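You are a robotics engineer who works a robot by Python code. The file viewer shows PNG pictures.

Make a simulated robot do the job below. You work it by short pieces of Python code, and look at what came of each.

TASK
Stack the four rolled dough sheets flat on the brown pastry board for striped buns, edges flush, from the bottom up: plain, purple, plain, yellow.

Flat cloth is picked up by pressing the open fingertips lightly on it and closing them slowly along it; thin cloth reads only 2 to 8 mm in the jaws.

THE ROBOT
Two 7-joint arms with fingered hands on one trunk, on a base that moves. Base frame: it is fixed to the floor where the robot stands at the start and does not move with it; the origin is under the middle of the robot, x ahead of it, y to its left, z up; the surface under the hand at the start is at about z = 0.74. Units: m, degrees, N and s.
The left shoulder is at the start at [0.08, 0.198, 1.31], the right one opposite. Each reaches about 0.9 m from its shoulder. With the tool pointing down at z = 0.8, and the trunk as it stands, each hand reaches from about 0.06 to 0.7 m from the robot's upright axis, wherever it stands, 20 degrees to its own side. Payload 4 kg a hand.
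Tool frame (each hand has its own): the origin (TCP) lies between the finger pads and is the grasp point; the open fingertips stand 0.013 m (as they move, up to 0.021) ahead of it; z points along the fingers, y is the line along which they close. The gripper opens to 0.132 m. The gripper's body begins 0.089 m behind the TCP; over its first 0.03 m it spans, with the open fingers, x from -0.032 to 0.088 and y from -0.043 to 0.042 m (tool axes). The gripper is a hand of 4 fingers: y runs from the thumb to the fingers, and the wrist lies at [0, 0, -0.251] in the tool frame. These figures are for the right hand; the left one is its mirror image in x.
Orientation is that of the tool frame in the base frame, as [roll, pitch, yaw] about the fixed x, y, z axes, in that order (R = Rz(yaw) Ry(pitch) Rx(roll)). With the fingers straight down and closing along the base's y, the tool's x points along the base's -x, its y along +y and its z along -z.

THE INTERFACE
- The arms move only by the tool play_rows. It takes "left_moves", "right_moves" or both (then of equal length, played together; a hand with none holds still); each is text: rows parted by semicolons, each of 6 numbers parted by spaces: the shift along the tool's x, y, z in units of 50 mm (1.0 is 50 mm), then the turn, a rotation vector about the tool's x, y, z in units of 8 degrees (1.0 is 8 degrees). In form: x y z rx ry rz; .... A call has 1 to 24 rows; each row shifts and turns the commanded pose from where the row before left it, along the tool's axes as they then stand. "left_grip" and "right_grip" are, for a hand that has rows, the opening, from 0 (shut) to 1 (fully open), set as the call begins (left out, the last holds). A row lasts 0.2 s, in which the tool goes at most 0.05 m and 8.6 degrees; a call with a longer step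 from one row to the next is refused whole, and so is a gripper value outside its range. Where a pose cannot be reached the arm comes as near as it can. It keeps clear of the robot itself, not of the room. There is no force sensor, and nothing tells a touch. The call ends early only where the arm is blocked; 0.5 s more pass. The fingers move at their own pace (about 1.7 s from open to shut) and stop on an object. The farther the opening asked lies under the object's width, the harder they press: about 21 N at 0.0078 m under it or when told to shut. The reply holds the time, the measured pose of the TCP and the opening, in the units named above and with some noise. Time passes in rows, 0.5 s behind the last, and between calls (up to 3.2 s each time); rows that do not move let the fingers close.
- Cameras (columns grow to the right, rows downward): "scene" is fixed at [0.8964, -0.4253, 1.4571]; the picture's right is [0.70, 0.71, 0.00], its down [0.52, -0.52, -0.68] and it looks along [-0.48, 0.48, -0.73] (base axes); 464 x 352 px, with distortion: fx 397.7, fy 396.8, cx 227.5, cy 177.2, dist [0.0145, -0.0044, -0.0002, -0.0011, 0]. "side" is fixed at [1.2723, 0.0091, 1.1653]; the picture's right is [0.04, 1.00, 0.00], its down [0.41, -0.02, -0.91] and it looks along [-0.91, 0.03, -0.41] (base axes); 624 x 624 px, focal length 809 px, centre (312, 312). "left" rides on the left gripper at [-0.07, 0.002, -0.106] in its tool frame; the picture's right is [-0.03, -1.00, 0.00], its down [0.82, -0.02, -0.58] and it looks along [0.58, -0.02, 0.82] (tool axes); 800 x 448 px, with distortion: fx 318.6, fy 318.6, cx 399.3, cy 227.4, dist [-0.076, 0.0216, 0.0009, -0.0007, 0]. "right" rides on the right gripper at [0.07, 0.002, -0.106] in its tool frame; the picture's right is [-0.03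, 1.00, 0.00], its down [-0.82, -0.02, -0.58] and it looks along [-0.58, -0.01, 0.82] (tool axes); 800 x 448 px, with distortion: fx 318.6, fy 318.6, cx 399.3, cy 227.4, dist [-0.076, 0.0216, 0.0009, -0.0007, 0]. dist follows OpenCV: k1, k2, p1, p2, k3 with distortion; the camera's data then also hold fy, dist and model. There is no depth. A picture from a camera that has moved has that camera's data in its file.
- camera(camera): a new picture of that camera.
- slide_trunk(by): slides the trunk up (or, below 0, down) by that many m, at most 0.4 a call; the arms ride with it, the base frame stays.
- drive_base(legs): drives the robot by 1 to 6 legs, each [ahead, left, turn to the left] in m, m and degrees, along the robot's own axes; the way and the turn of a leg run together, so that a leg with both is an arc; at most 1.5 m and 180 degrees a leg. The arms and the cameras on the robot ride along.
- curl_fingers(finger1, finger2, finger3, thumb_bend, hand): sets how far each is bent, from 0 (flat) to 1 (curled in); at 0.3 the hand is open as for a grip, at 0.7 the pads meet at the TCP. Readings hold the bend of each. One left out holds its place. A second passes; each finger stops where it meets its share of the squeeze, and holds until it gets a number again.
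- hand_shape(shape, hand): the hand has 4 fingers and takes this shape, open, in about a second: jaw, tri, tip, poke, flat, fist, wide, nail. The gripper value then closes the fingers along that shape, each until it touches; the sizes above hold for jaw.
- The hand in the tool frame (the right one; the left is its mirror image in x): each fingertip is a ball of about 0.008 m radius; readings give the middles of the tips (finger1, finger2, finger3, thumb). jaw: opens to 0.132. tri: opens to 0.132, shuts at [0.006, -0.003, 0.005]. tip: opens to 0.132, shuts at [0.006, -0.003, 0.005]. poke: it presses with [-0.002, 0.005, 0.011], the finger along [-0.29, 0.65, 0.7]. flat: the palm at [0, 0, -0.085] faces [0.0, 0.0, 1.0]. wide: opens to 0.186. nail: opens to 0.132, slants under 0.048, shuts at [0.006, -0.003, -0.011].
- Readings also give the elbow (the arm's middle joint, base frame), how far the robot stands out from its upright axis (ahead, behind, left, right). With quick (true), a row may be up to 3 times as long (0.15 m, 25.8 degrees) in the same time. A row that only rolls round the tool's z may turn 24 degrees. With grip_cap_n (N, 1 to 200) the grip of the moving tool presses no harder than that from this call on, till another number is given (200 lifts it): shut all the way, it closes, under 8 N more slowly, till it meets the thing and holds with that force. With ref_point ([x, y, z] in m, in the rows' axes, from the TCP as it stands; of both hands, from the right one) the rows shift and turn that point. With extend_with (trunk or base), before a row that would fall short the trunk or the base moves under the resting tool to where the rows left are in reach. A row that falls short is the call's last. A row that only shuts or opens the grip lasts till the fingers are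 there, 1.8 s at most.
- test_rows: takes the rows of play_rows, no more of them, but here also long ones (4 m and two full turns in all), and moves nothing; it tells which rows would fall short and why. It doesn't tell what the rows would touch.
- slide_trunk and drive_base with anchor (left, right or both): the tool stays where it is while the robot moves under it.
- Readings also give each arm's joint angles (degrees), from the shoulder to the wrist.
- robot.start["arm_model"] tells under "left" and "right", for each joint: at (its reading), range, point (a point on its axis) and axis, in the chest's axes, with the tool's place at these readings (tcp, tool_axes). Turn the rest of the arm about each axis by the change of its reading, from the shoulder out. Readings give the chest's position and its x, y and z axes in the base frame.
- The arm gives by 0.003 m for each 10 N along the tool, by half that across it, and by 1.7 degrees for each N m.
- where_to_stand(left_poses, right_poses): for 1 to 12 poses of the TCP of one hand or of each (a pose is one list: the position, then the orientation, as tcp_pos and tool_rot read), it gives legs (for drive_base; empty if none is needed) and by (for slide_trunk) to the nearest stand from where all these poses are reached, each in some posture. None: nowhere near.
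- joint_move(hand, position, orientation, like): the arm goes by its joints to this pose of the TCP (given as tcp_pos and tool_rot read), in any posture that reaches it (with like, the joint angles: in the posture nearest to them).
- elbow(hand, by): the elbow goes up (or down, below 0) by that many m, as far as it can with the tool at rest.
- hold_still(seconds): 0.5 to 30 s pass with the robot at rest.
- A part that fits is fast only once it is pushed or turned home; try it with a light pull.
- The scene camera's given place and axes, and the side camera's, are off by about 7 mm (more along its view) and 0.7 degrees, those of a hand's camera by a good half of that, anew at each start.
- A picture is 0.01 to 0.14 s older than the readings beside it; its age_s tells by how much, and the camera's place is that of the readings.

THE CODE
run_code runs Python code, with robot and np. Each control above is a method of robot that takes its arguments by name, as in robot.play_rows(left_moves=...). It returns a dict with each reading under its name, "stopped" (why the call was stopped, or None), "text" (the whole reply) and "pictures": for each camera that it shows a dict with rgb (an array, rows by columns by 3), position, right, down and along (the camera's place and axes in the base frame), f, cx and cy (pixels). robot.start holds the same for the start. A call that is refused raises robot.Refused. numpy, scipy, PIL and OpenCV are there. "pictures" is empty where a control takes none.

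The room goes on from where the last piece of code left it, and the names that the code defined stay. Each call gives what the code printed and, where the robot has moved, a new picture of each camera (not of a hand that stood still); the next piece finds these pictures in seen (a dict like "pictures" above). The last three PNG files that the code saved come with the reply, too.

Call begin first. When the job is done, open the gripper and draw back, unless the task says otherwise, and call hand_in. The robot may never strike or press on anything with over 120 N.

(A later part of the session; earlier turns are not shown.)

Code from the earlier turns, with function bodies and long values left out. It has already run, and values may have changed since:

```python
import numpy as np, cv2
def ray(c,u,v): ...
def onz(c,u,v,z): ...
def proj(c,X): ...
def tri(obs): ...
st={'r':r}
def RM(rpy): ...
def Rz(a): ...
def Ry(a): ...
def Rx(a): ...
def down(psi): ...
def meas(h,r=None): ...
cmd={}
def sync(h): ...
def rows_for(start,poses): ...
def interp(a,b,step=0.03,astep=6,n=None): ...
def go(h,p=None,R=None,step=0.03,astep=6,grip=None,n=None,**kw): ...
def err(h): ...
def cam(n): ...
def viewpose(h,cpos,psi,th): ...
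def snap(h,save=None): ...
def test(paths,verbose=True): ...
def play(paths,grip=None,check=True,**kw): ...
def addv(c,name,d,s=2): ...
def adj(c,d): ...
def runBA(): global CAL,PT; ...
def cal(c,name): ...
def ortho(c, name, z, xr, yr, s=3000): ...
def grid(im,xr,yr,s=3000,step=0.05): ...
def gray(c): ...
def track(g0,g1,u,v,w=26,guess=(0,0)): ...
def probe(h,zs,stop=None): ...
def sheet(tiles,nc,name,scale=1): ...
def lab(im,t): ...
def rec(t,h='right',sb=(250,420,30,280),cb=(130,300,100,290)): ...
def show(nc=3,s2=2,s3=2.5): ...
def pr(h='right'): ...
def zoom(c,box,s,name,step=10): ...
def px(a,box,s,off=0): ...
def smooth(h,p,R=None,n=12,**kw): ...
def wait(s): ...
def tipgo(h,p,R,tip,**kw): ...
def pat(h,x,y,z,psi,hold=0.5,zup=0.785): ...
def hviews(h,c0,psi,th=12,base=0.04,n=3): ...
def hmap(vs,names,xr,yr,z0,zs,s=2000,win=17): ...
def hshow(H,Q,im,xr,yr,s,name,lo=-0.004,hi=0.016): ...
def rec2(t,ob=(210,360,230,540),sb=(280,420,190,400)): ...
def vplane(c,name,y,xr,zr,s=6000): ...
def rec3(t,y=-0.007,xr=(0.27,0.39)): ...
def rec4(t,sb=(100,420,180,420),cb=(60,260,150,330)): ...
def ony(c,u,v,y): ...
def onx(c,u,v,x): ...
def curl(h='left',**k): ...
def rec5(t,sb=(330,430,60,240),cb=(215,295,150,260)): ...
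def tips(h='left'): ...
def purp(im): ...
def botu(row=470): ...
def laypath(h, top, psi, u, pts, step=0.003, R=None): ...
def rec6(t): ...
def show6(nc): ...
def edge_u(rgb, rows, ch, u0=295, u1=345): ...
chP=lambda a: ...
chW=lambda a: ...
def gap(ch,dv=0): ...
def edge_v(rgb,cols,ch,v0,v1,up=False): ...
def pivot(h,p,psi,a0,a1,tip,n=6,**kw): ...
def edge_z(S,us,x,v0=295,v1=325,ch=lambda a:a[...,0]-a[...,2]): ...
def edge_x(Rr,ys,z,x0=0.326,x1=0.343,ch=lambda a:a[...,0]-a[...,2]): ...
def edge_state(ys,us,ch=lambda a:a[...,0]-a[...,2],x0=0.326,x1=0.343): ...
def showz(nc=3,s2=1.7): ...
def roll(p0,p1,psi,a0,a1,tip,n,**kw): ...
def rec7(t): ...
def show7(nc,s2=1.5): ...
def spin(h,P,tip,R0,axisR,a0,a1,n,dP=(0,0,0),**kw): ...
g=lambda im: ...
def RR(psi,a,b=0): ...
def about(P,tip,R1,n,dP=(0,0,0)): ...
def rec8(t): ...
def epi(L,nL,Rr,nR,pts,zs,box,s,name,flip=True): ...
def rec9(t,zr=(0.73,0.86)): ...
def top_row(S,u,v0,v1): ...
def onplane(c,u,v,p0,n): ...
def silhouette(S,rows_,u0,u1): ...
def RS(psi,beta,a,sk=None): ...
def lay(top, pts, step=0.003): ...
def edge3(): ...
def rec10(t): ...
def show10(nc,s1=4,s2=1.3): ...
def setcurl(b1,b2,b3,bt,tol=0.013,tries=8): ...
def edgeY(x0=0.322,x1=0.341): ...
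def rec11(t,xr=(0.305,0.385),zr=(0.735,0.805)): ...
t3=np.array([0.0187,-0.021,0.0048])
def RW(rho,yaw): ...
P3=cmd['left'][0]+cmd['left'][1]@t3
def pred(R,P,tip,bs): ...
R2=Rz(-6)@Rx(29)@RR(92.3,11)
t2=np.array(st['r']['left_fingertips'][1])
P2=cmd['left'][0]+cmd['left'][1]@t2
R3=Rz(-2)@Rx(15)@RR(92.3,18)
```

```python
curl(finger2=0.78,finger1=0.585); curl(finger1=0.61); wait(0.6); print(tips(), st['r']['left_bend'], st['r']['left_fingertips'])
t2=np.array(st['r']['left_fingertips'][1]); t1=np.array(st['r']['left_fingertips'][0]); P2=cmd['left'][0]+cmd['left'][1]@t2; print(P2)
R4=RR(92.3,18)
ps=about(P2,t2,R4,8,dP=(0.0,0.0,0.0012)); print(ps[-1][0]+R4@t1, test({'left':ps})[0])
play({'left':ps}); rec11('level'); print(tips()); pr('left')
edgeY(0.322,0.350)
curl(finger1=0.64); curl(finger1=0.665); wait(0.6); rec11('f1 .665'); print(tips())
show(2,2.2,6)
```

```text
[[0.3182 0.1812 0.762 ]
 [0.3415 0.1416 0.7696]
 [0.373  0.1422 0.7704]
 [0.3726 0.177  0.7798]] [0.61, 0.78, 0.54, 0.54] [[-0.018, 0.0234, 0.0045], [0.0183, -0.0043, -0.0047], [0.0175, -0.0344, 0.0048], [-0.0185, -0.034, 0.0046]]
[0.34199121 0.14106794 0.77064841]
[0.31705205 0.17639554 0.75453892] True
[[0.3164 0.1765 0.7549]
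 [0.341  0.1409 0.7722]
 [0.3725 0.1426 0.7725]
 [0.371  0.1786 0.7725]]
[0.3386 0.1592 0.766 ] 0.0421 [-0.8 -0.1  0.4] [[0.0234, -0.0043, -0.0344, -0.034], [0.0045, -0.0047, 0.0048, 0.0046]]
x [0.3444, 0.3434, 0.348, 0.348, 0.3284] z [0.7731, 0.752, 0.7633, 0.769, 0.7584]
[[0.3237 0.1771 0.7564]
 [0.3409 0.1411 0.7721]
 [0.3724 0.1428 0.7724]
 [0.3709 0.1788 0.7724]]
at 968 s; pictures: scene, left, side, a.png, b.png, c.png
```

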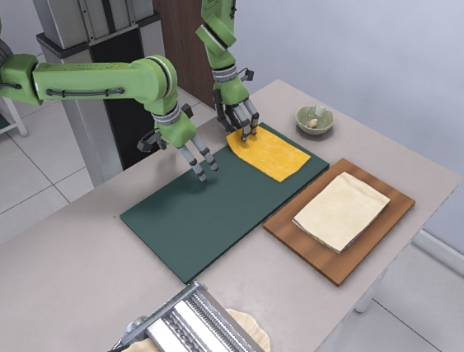

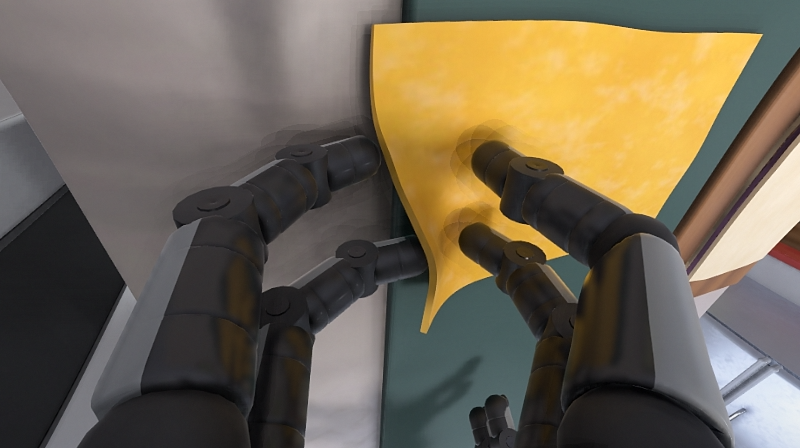

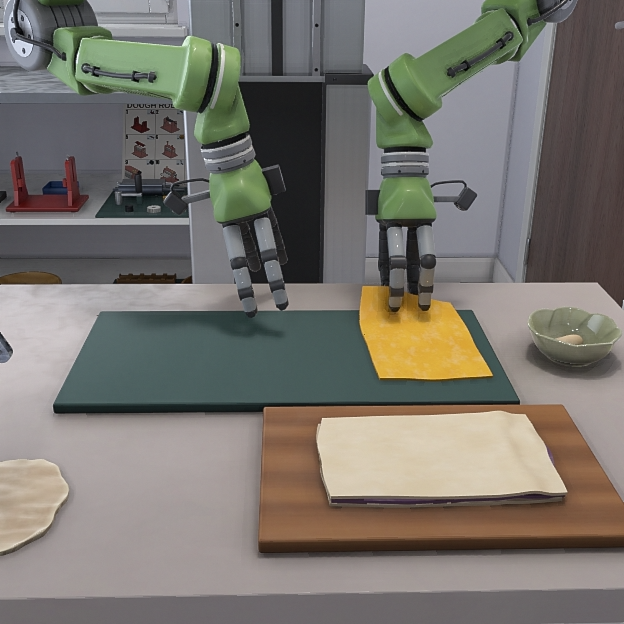

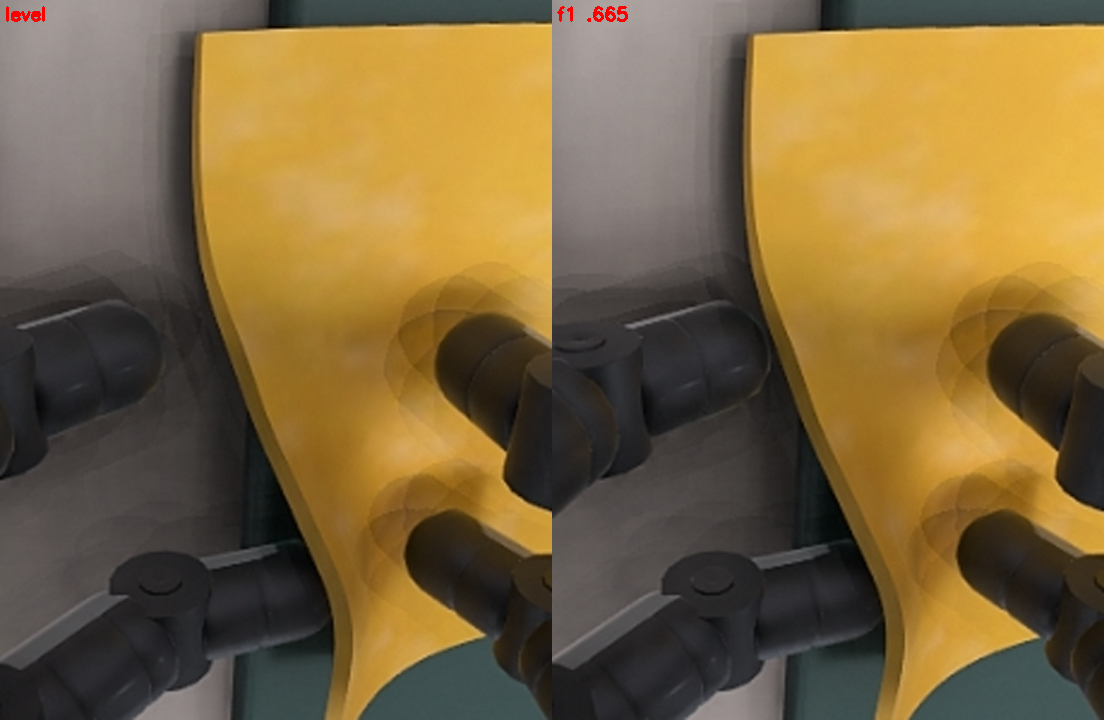

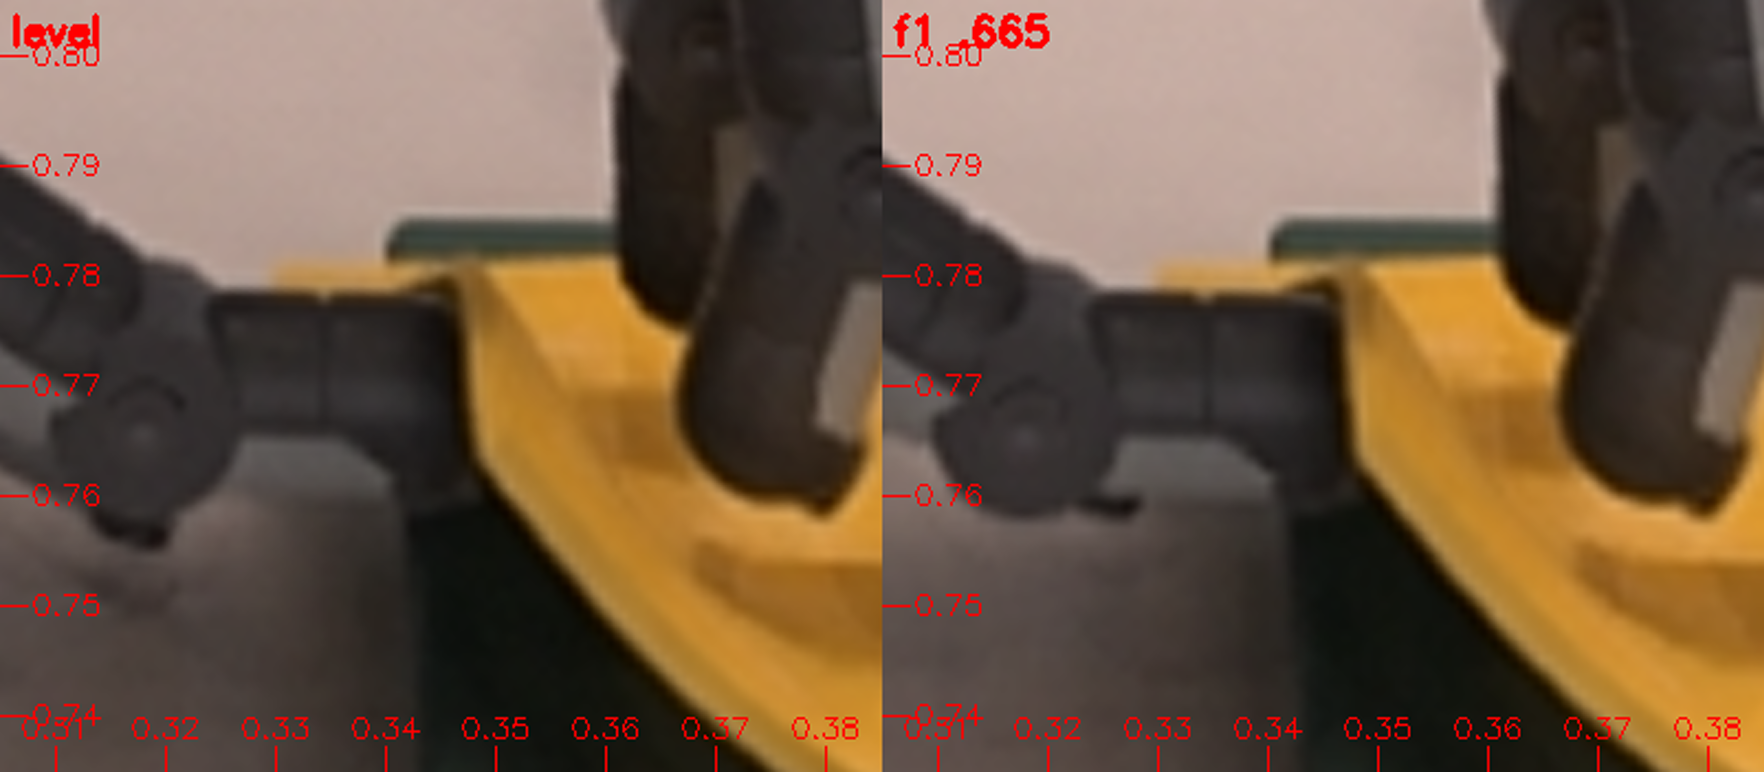

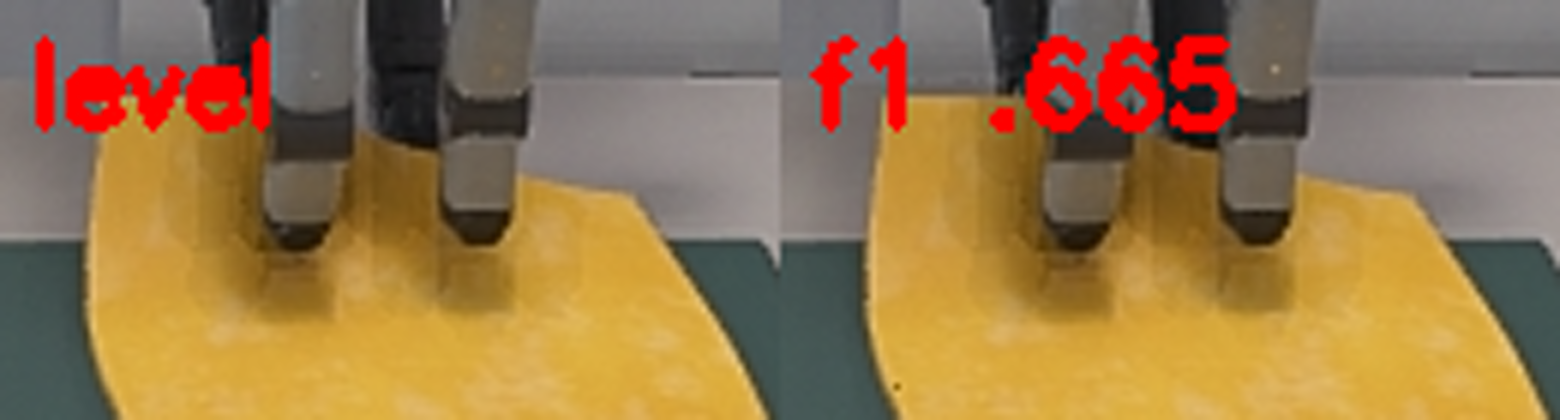

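```python
curl(finger1=0.69); wait(0.5); curl(finger1=0.71); wait(0.6); rec11('f1 .71'); print(tips(),st['r']['left_fingertips'][0])
curl(finger1=0.73); wait(0.5); curl(finger1=0.75); wait(0.6); rec11('f1 .75'); print(tips(),st['r']['left_fingertips'][0])
show(2,2.2,6)
```

```text
[[0.3327 0.1774 0.7595]
 [0.3409 0.1411 0.7721]
 [0.3724 0.1428 0.7724]
 [0.3709 0.1788 0.7724]] [-0.0183, 0.0063, 0.0051]
[[0.3376 0.1768 0.7672]
 [0.3409 0.1411 0.7721]
 [0.3724 0.1428 0.7724]
 [0.3709 0.1788 0.7724]] [-0.0175, -0.0007, -0.0008]
at 974 s; pictures: scene, left, side, a.png, b.png, c.png
```

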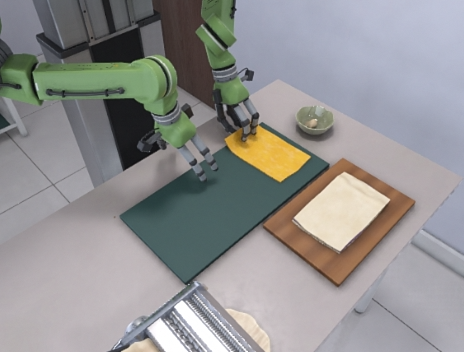

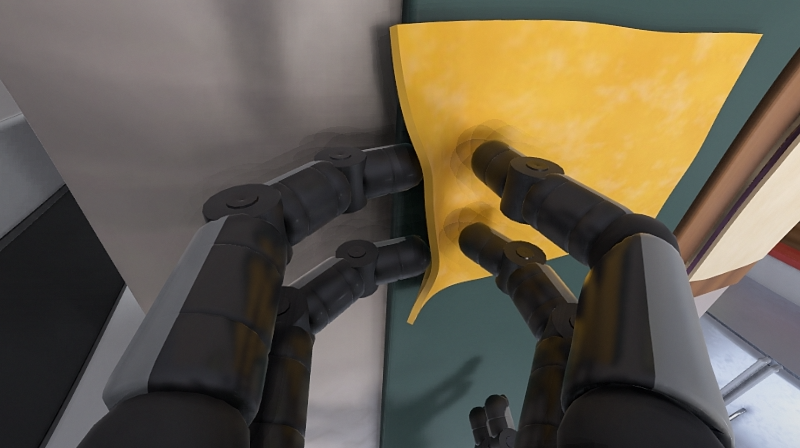

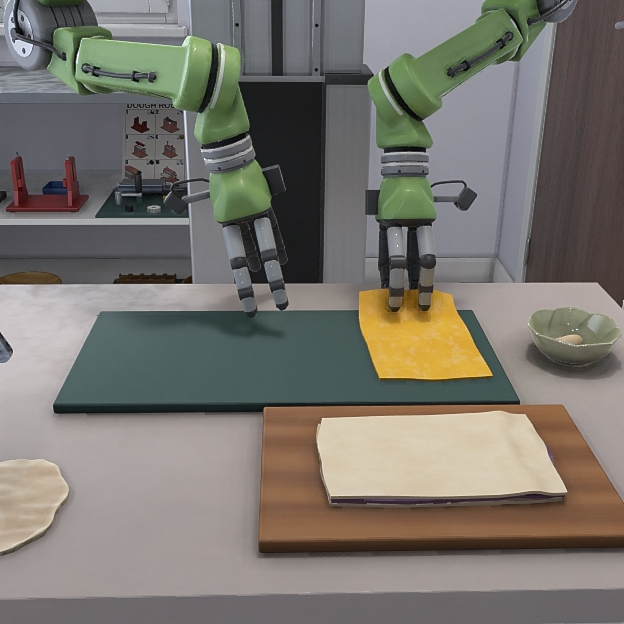

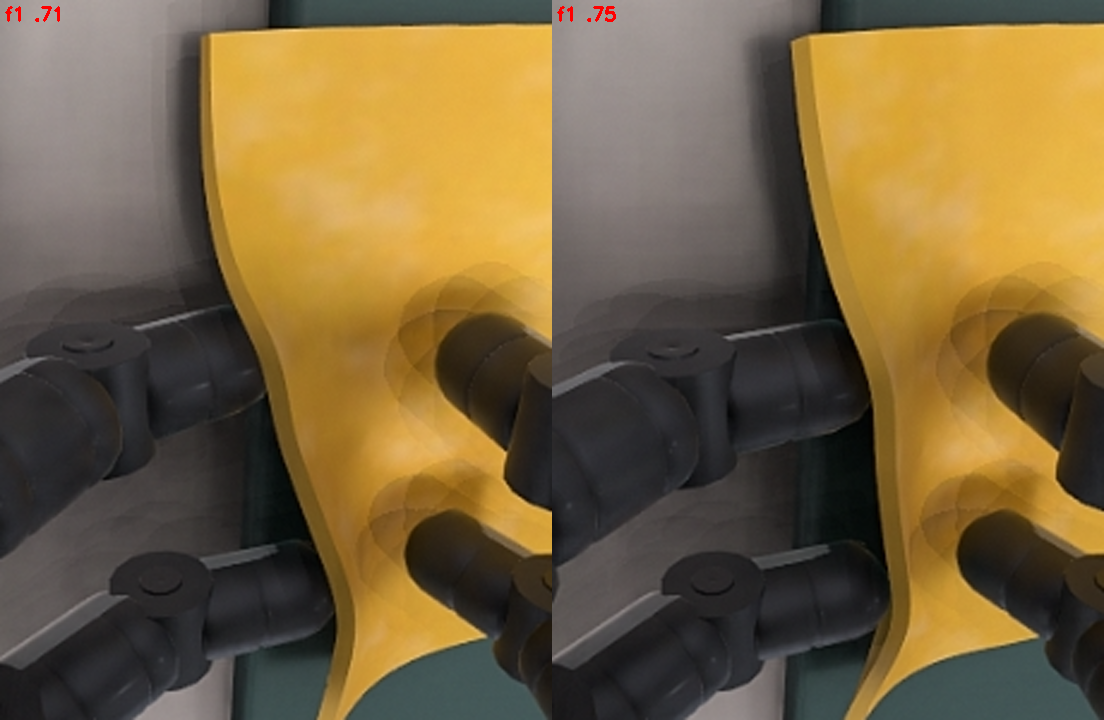

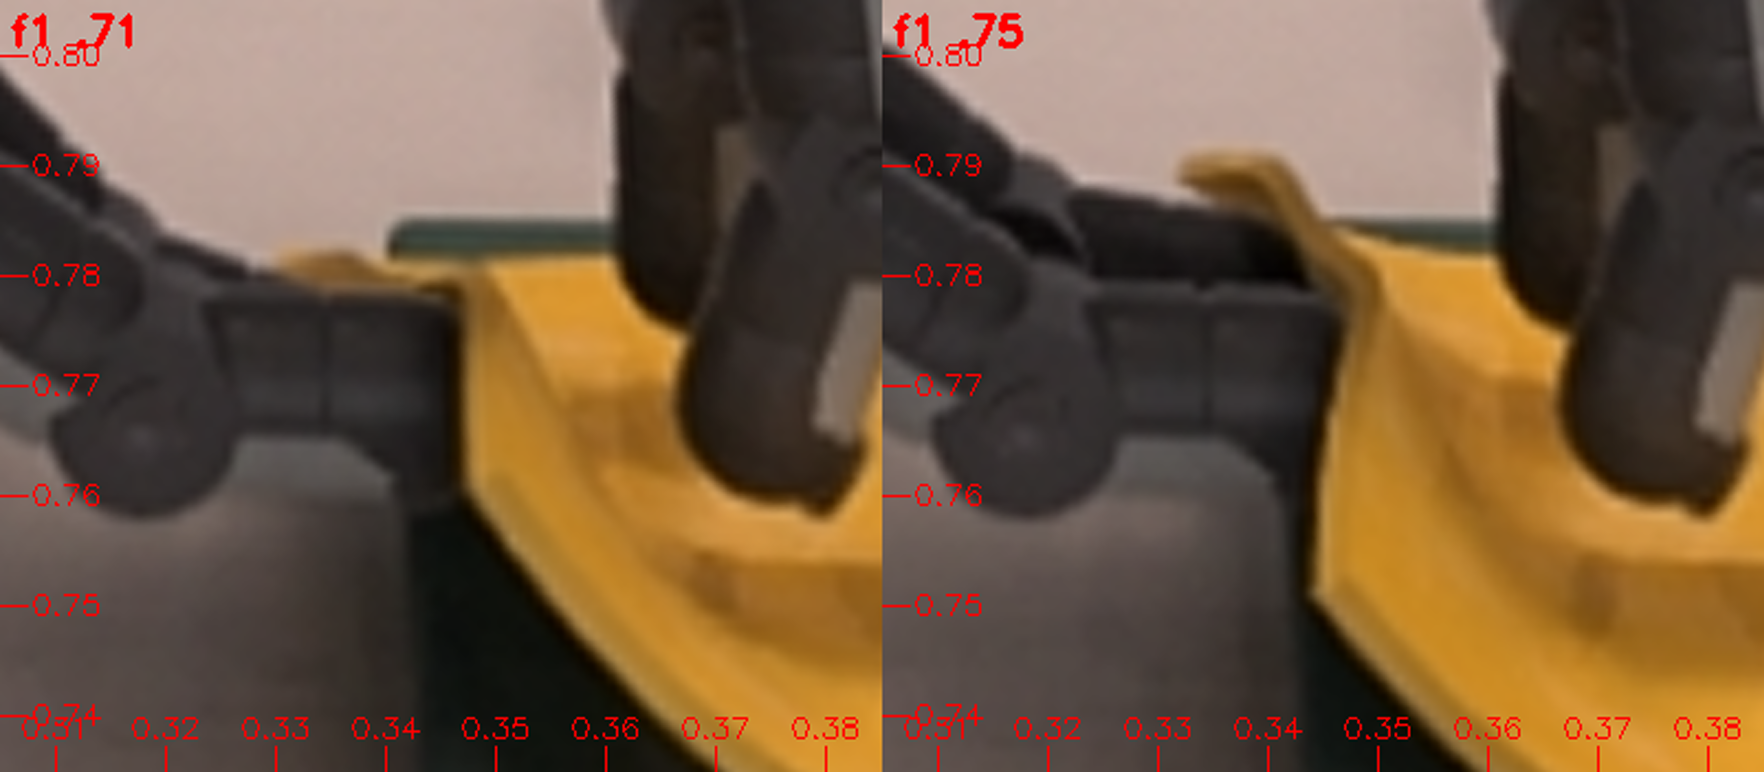

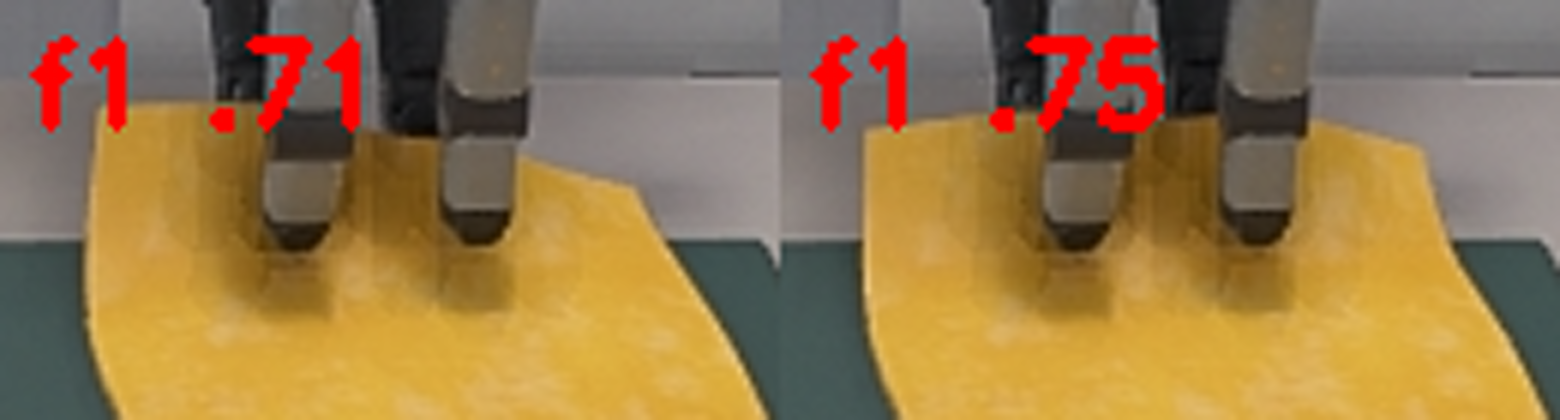

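```python
curl(finger1=0.77); curl(finger1=0.785); wait(0.5)
for b in (0.76,0.74,0.72,0.705): curl(finger2=b)
wait(0.6); rec11('f2 back'); print(tips(),st['r']['left_fingertips'])
t1=np.array(st['r']['left_fingertips'][0]); t2=np.array(st['r']['left_fingertips'][1]); P1=cmd['left'][0]+cmd['left'][1]@t1; print(P1)
R5=RR(102.3,18)
ps=about(P1,t1,R5,8,dP=(-0.001,0.0,0.004)); print(ps[-1][0]+R5@t2, test({'left':ps})[0])
show(2,2.2,6)
```

```text
[[0.3411 0.1781 0.7728]
 [0.3331 0.1415 0.7596]
 [0.3724 0.1428 0.7724]
 [0.3709 0.1788 0.7724]] [[-0.0187, -0.0058, -0.005], [0.0176, 0.0069, 0.0048], [0.0175, -0.0344, 0.0048], [-0.0185, -0.034, 0.0046]]
[0.34183914 0.17809166 0.77259725]
[0.33972983 0.14069697 0.76335238] True
at 981 s; pictures: scene, left, side, a.png, b.png, c.png
```

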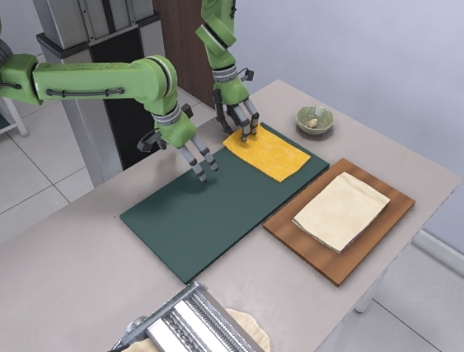

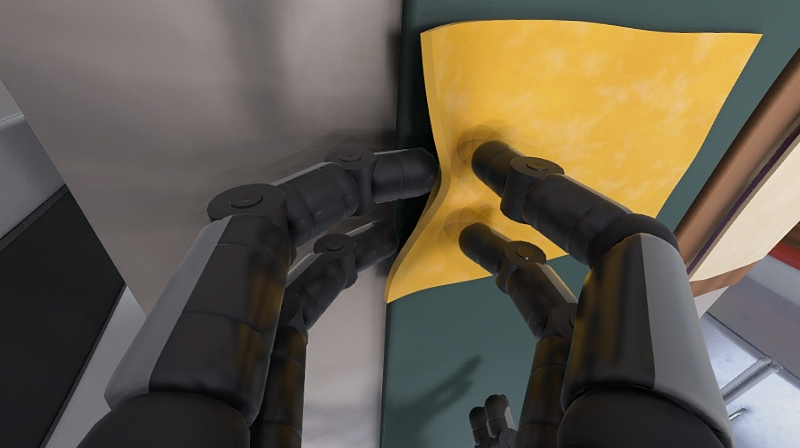

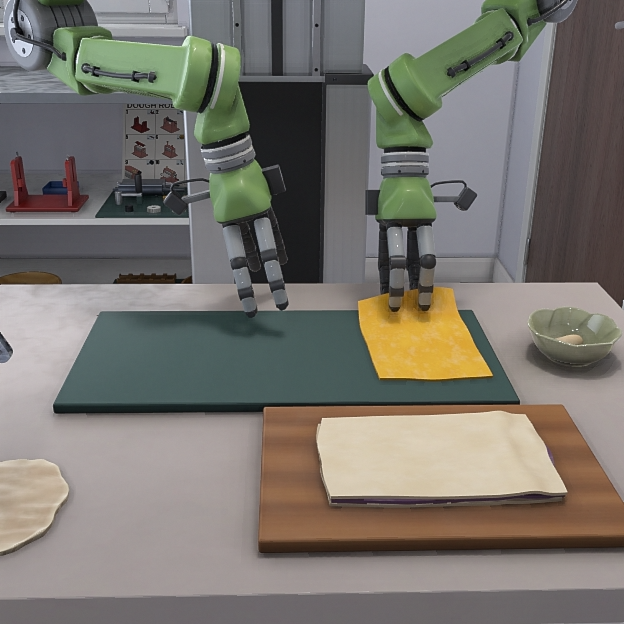

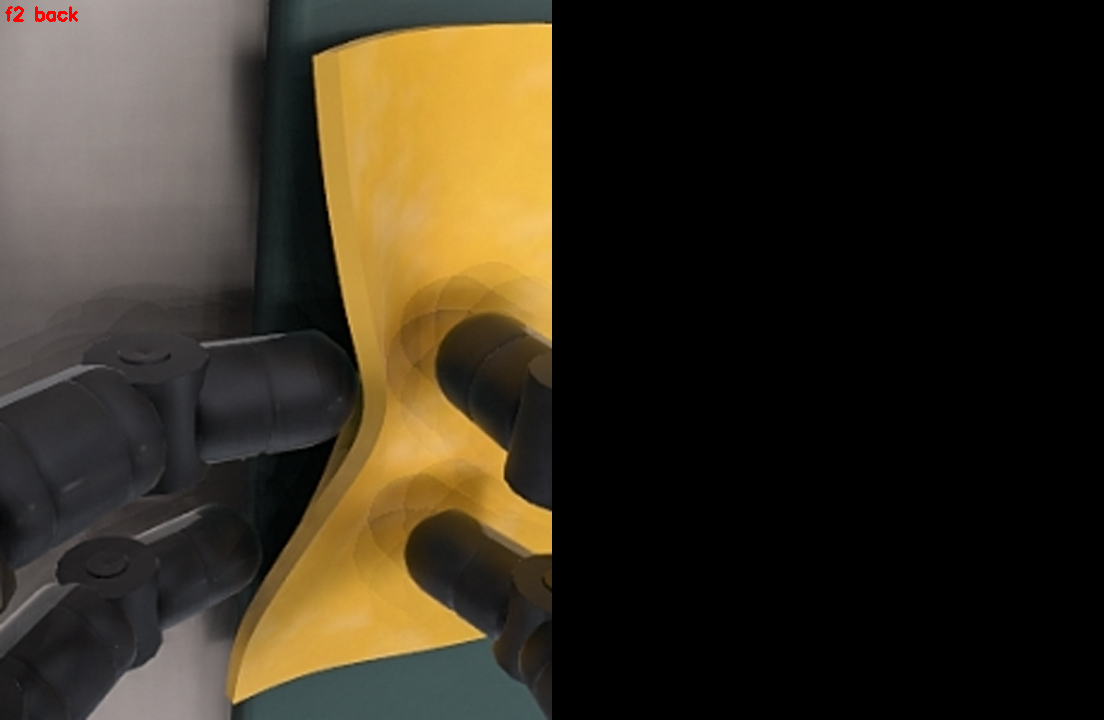

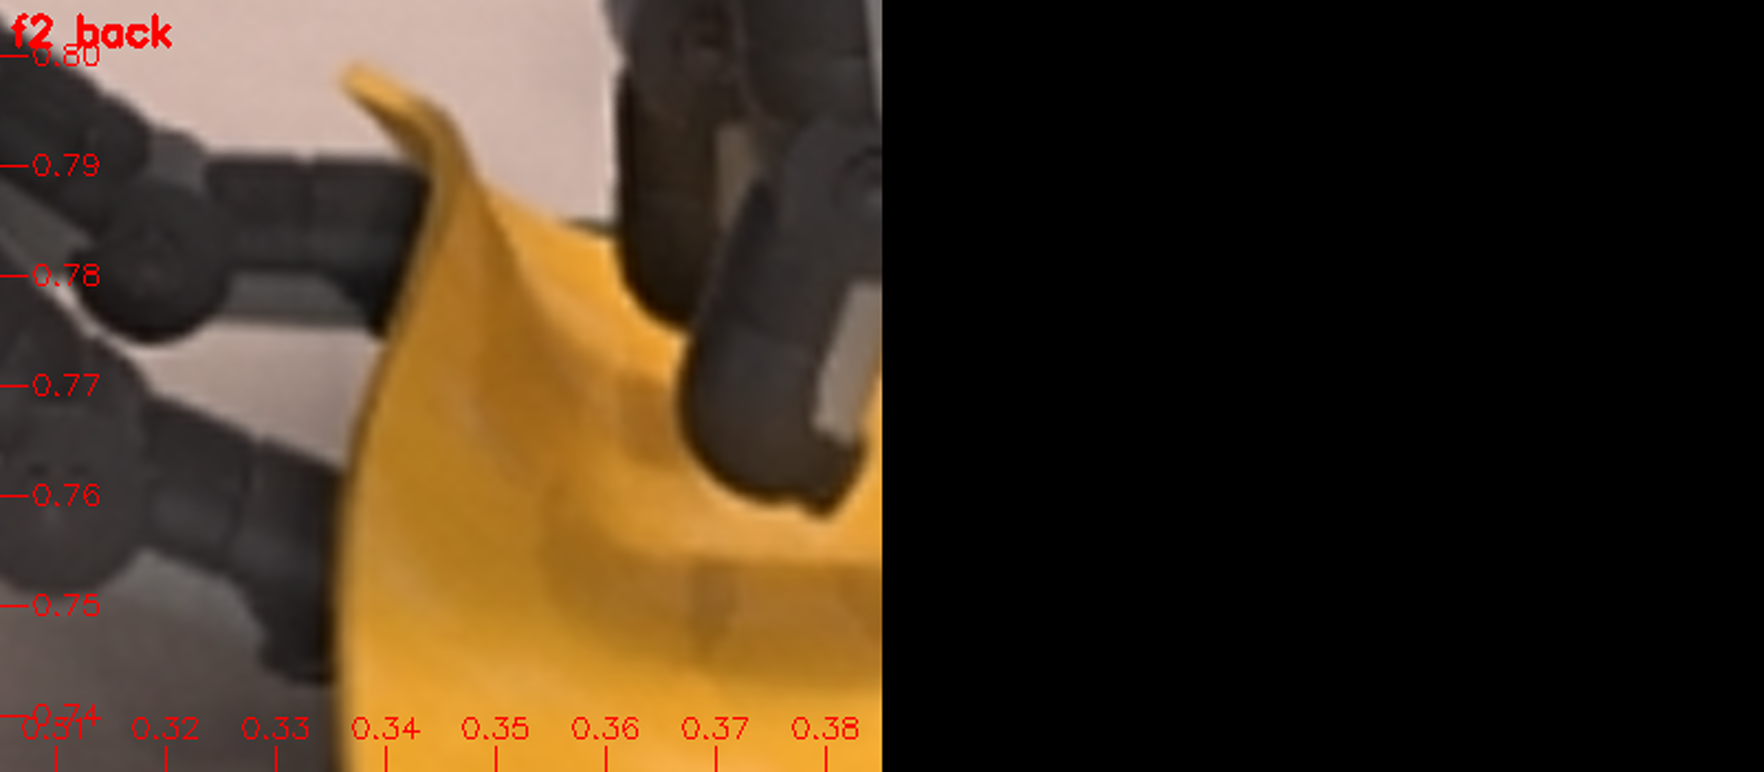

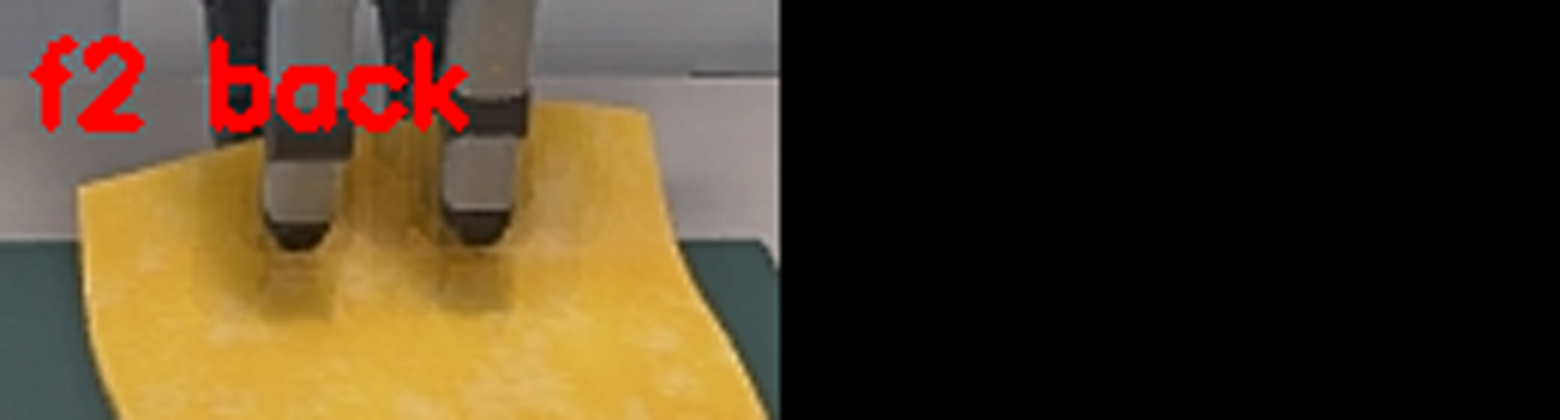

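```python
play({'left':ps}); wait(0.6); rec11('yaw'); print(tips()); pr('left')
curl(finger2=0.72); wait(0.6); rec11('f2 .72'); print(tips())
show(2,2.2,6)
```

```text
[[0.3404 0.1783 0.7769]
 [0.3383 0.1408 0.7632]
 [0.3775 0.1492 0.7765]
 [0.3696 0.1843 0.7764]]
[0.3409 0.159  0.77  ] 0.016 [-0.5  0.2  0.4] [[-0.0058, 0.0078, -0.0344, -0.034], [-0.005, 0.0051, 0.0048, 0.0046]]
[[0.3404 0.1783 0.7768]
 [0.3409 0.1414 0.7666]
 [0.3775 0.1492 0.7764]
 [0.3696 0.1843 0.7763]]
at 985 s; pictures: scene, left, side, a.png, b.png, c.png
```

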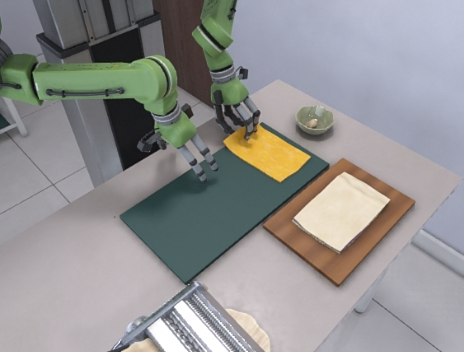

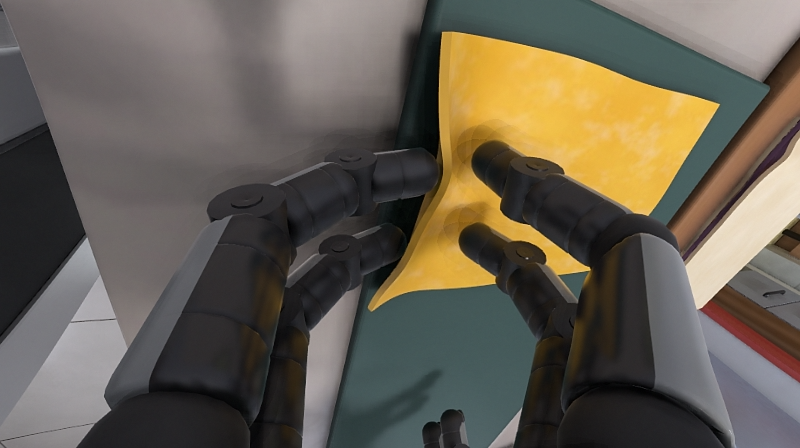

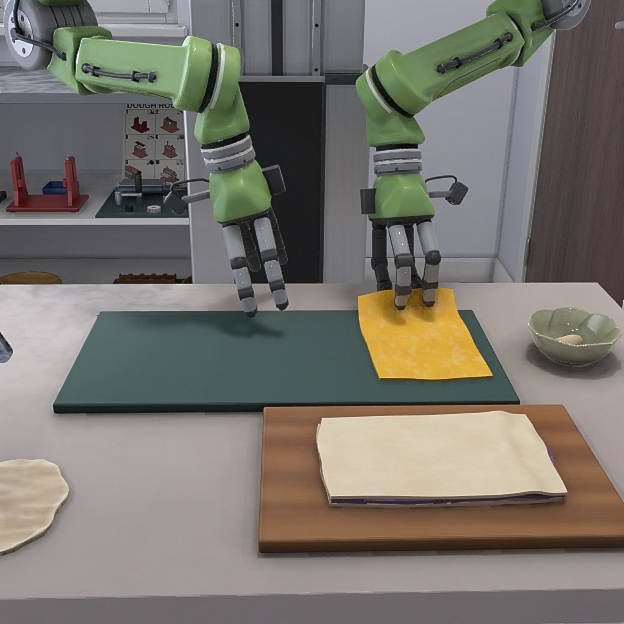

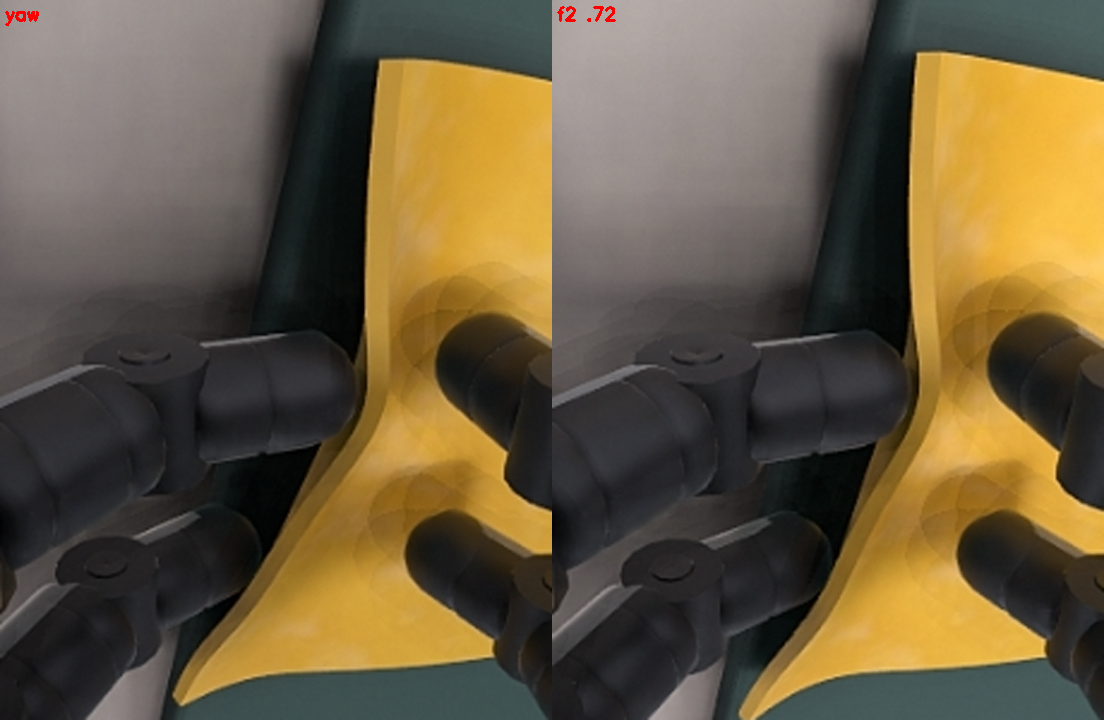

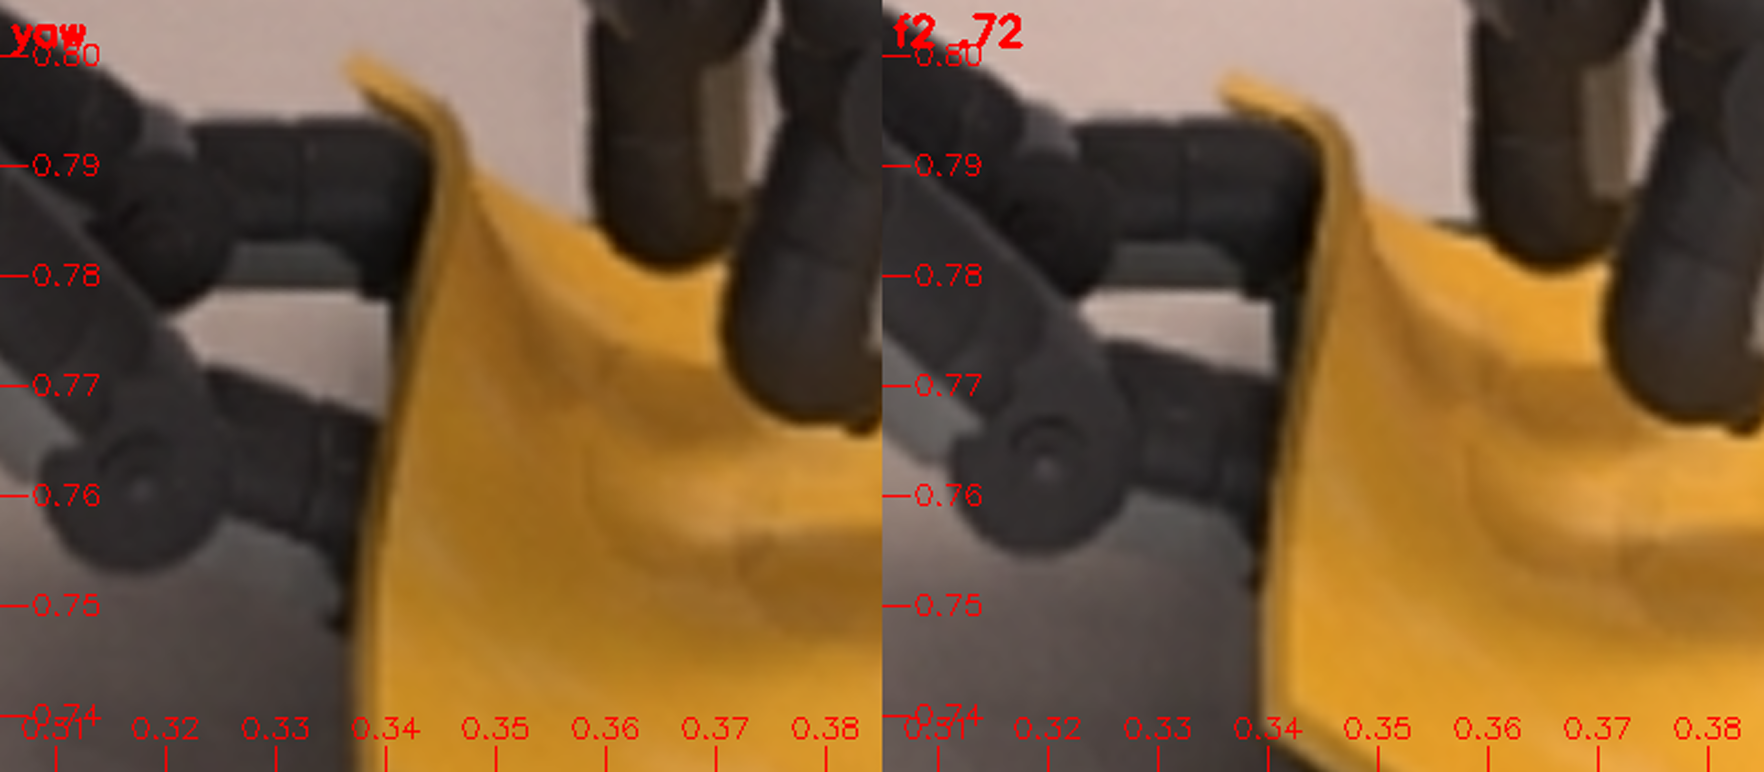

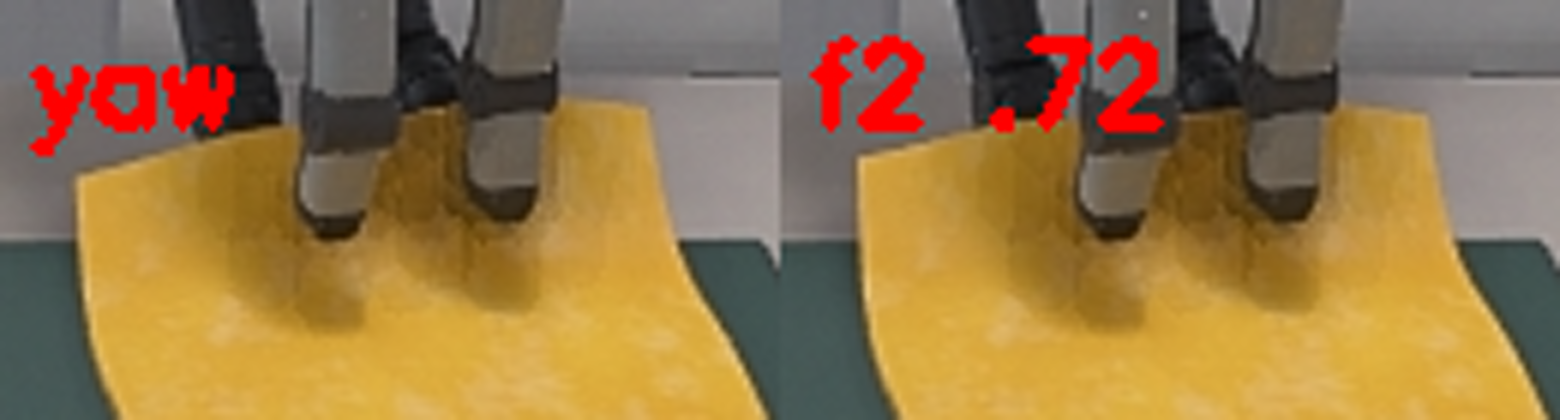

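```python
t2=np.array(st['r']['left_fingertips'][1]); P2=cmd['left'][0]+cmd['left'][1]@t2; print(P2)
for b,ps_ in ((0.76,98.5),(0.74,95.3),(0.72,92.3)):
    curl(finger1=b); play({'left':about(P2,t2,RR(ps_,18),3)}); print(tips()[:2].tolist(),st['r']['left_fingertips'][:2])
    if b!=0.76: rec11('f1 %.2f'%b)
show(2,2.2,6)
```

```text
[0.3415532  0.14119688 0.76627905]
[[0.3408, 0.1784, 0.7743], [0.3398, 0.1425, 0.7677]] [[-0.0179, -0.0036, -0.0019], [0.0175, 0.0042, 0.0026]]
[[0.3386, 0.1779, 0.7706], [0.3393, 0.1424, 0.7672]] [[-0.0179, 0.001, 0.0001], [0.0175, 0.0042, 0.0026]]
[[0.3399, 0.1773, 0.7673], [0.3406, 0.1418, 0.7678]] [[-0.018, 0.0039, 0.0033], [0.0175, 0.0042, 0.0026]]
at 990 s; pictures: scene, left, side, a.png, b.png, c.png
```

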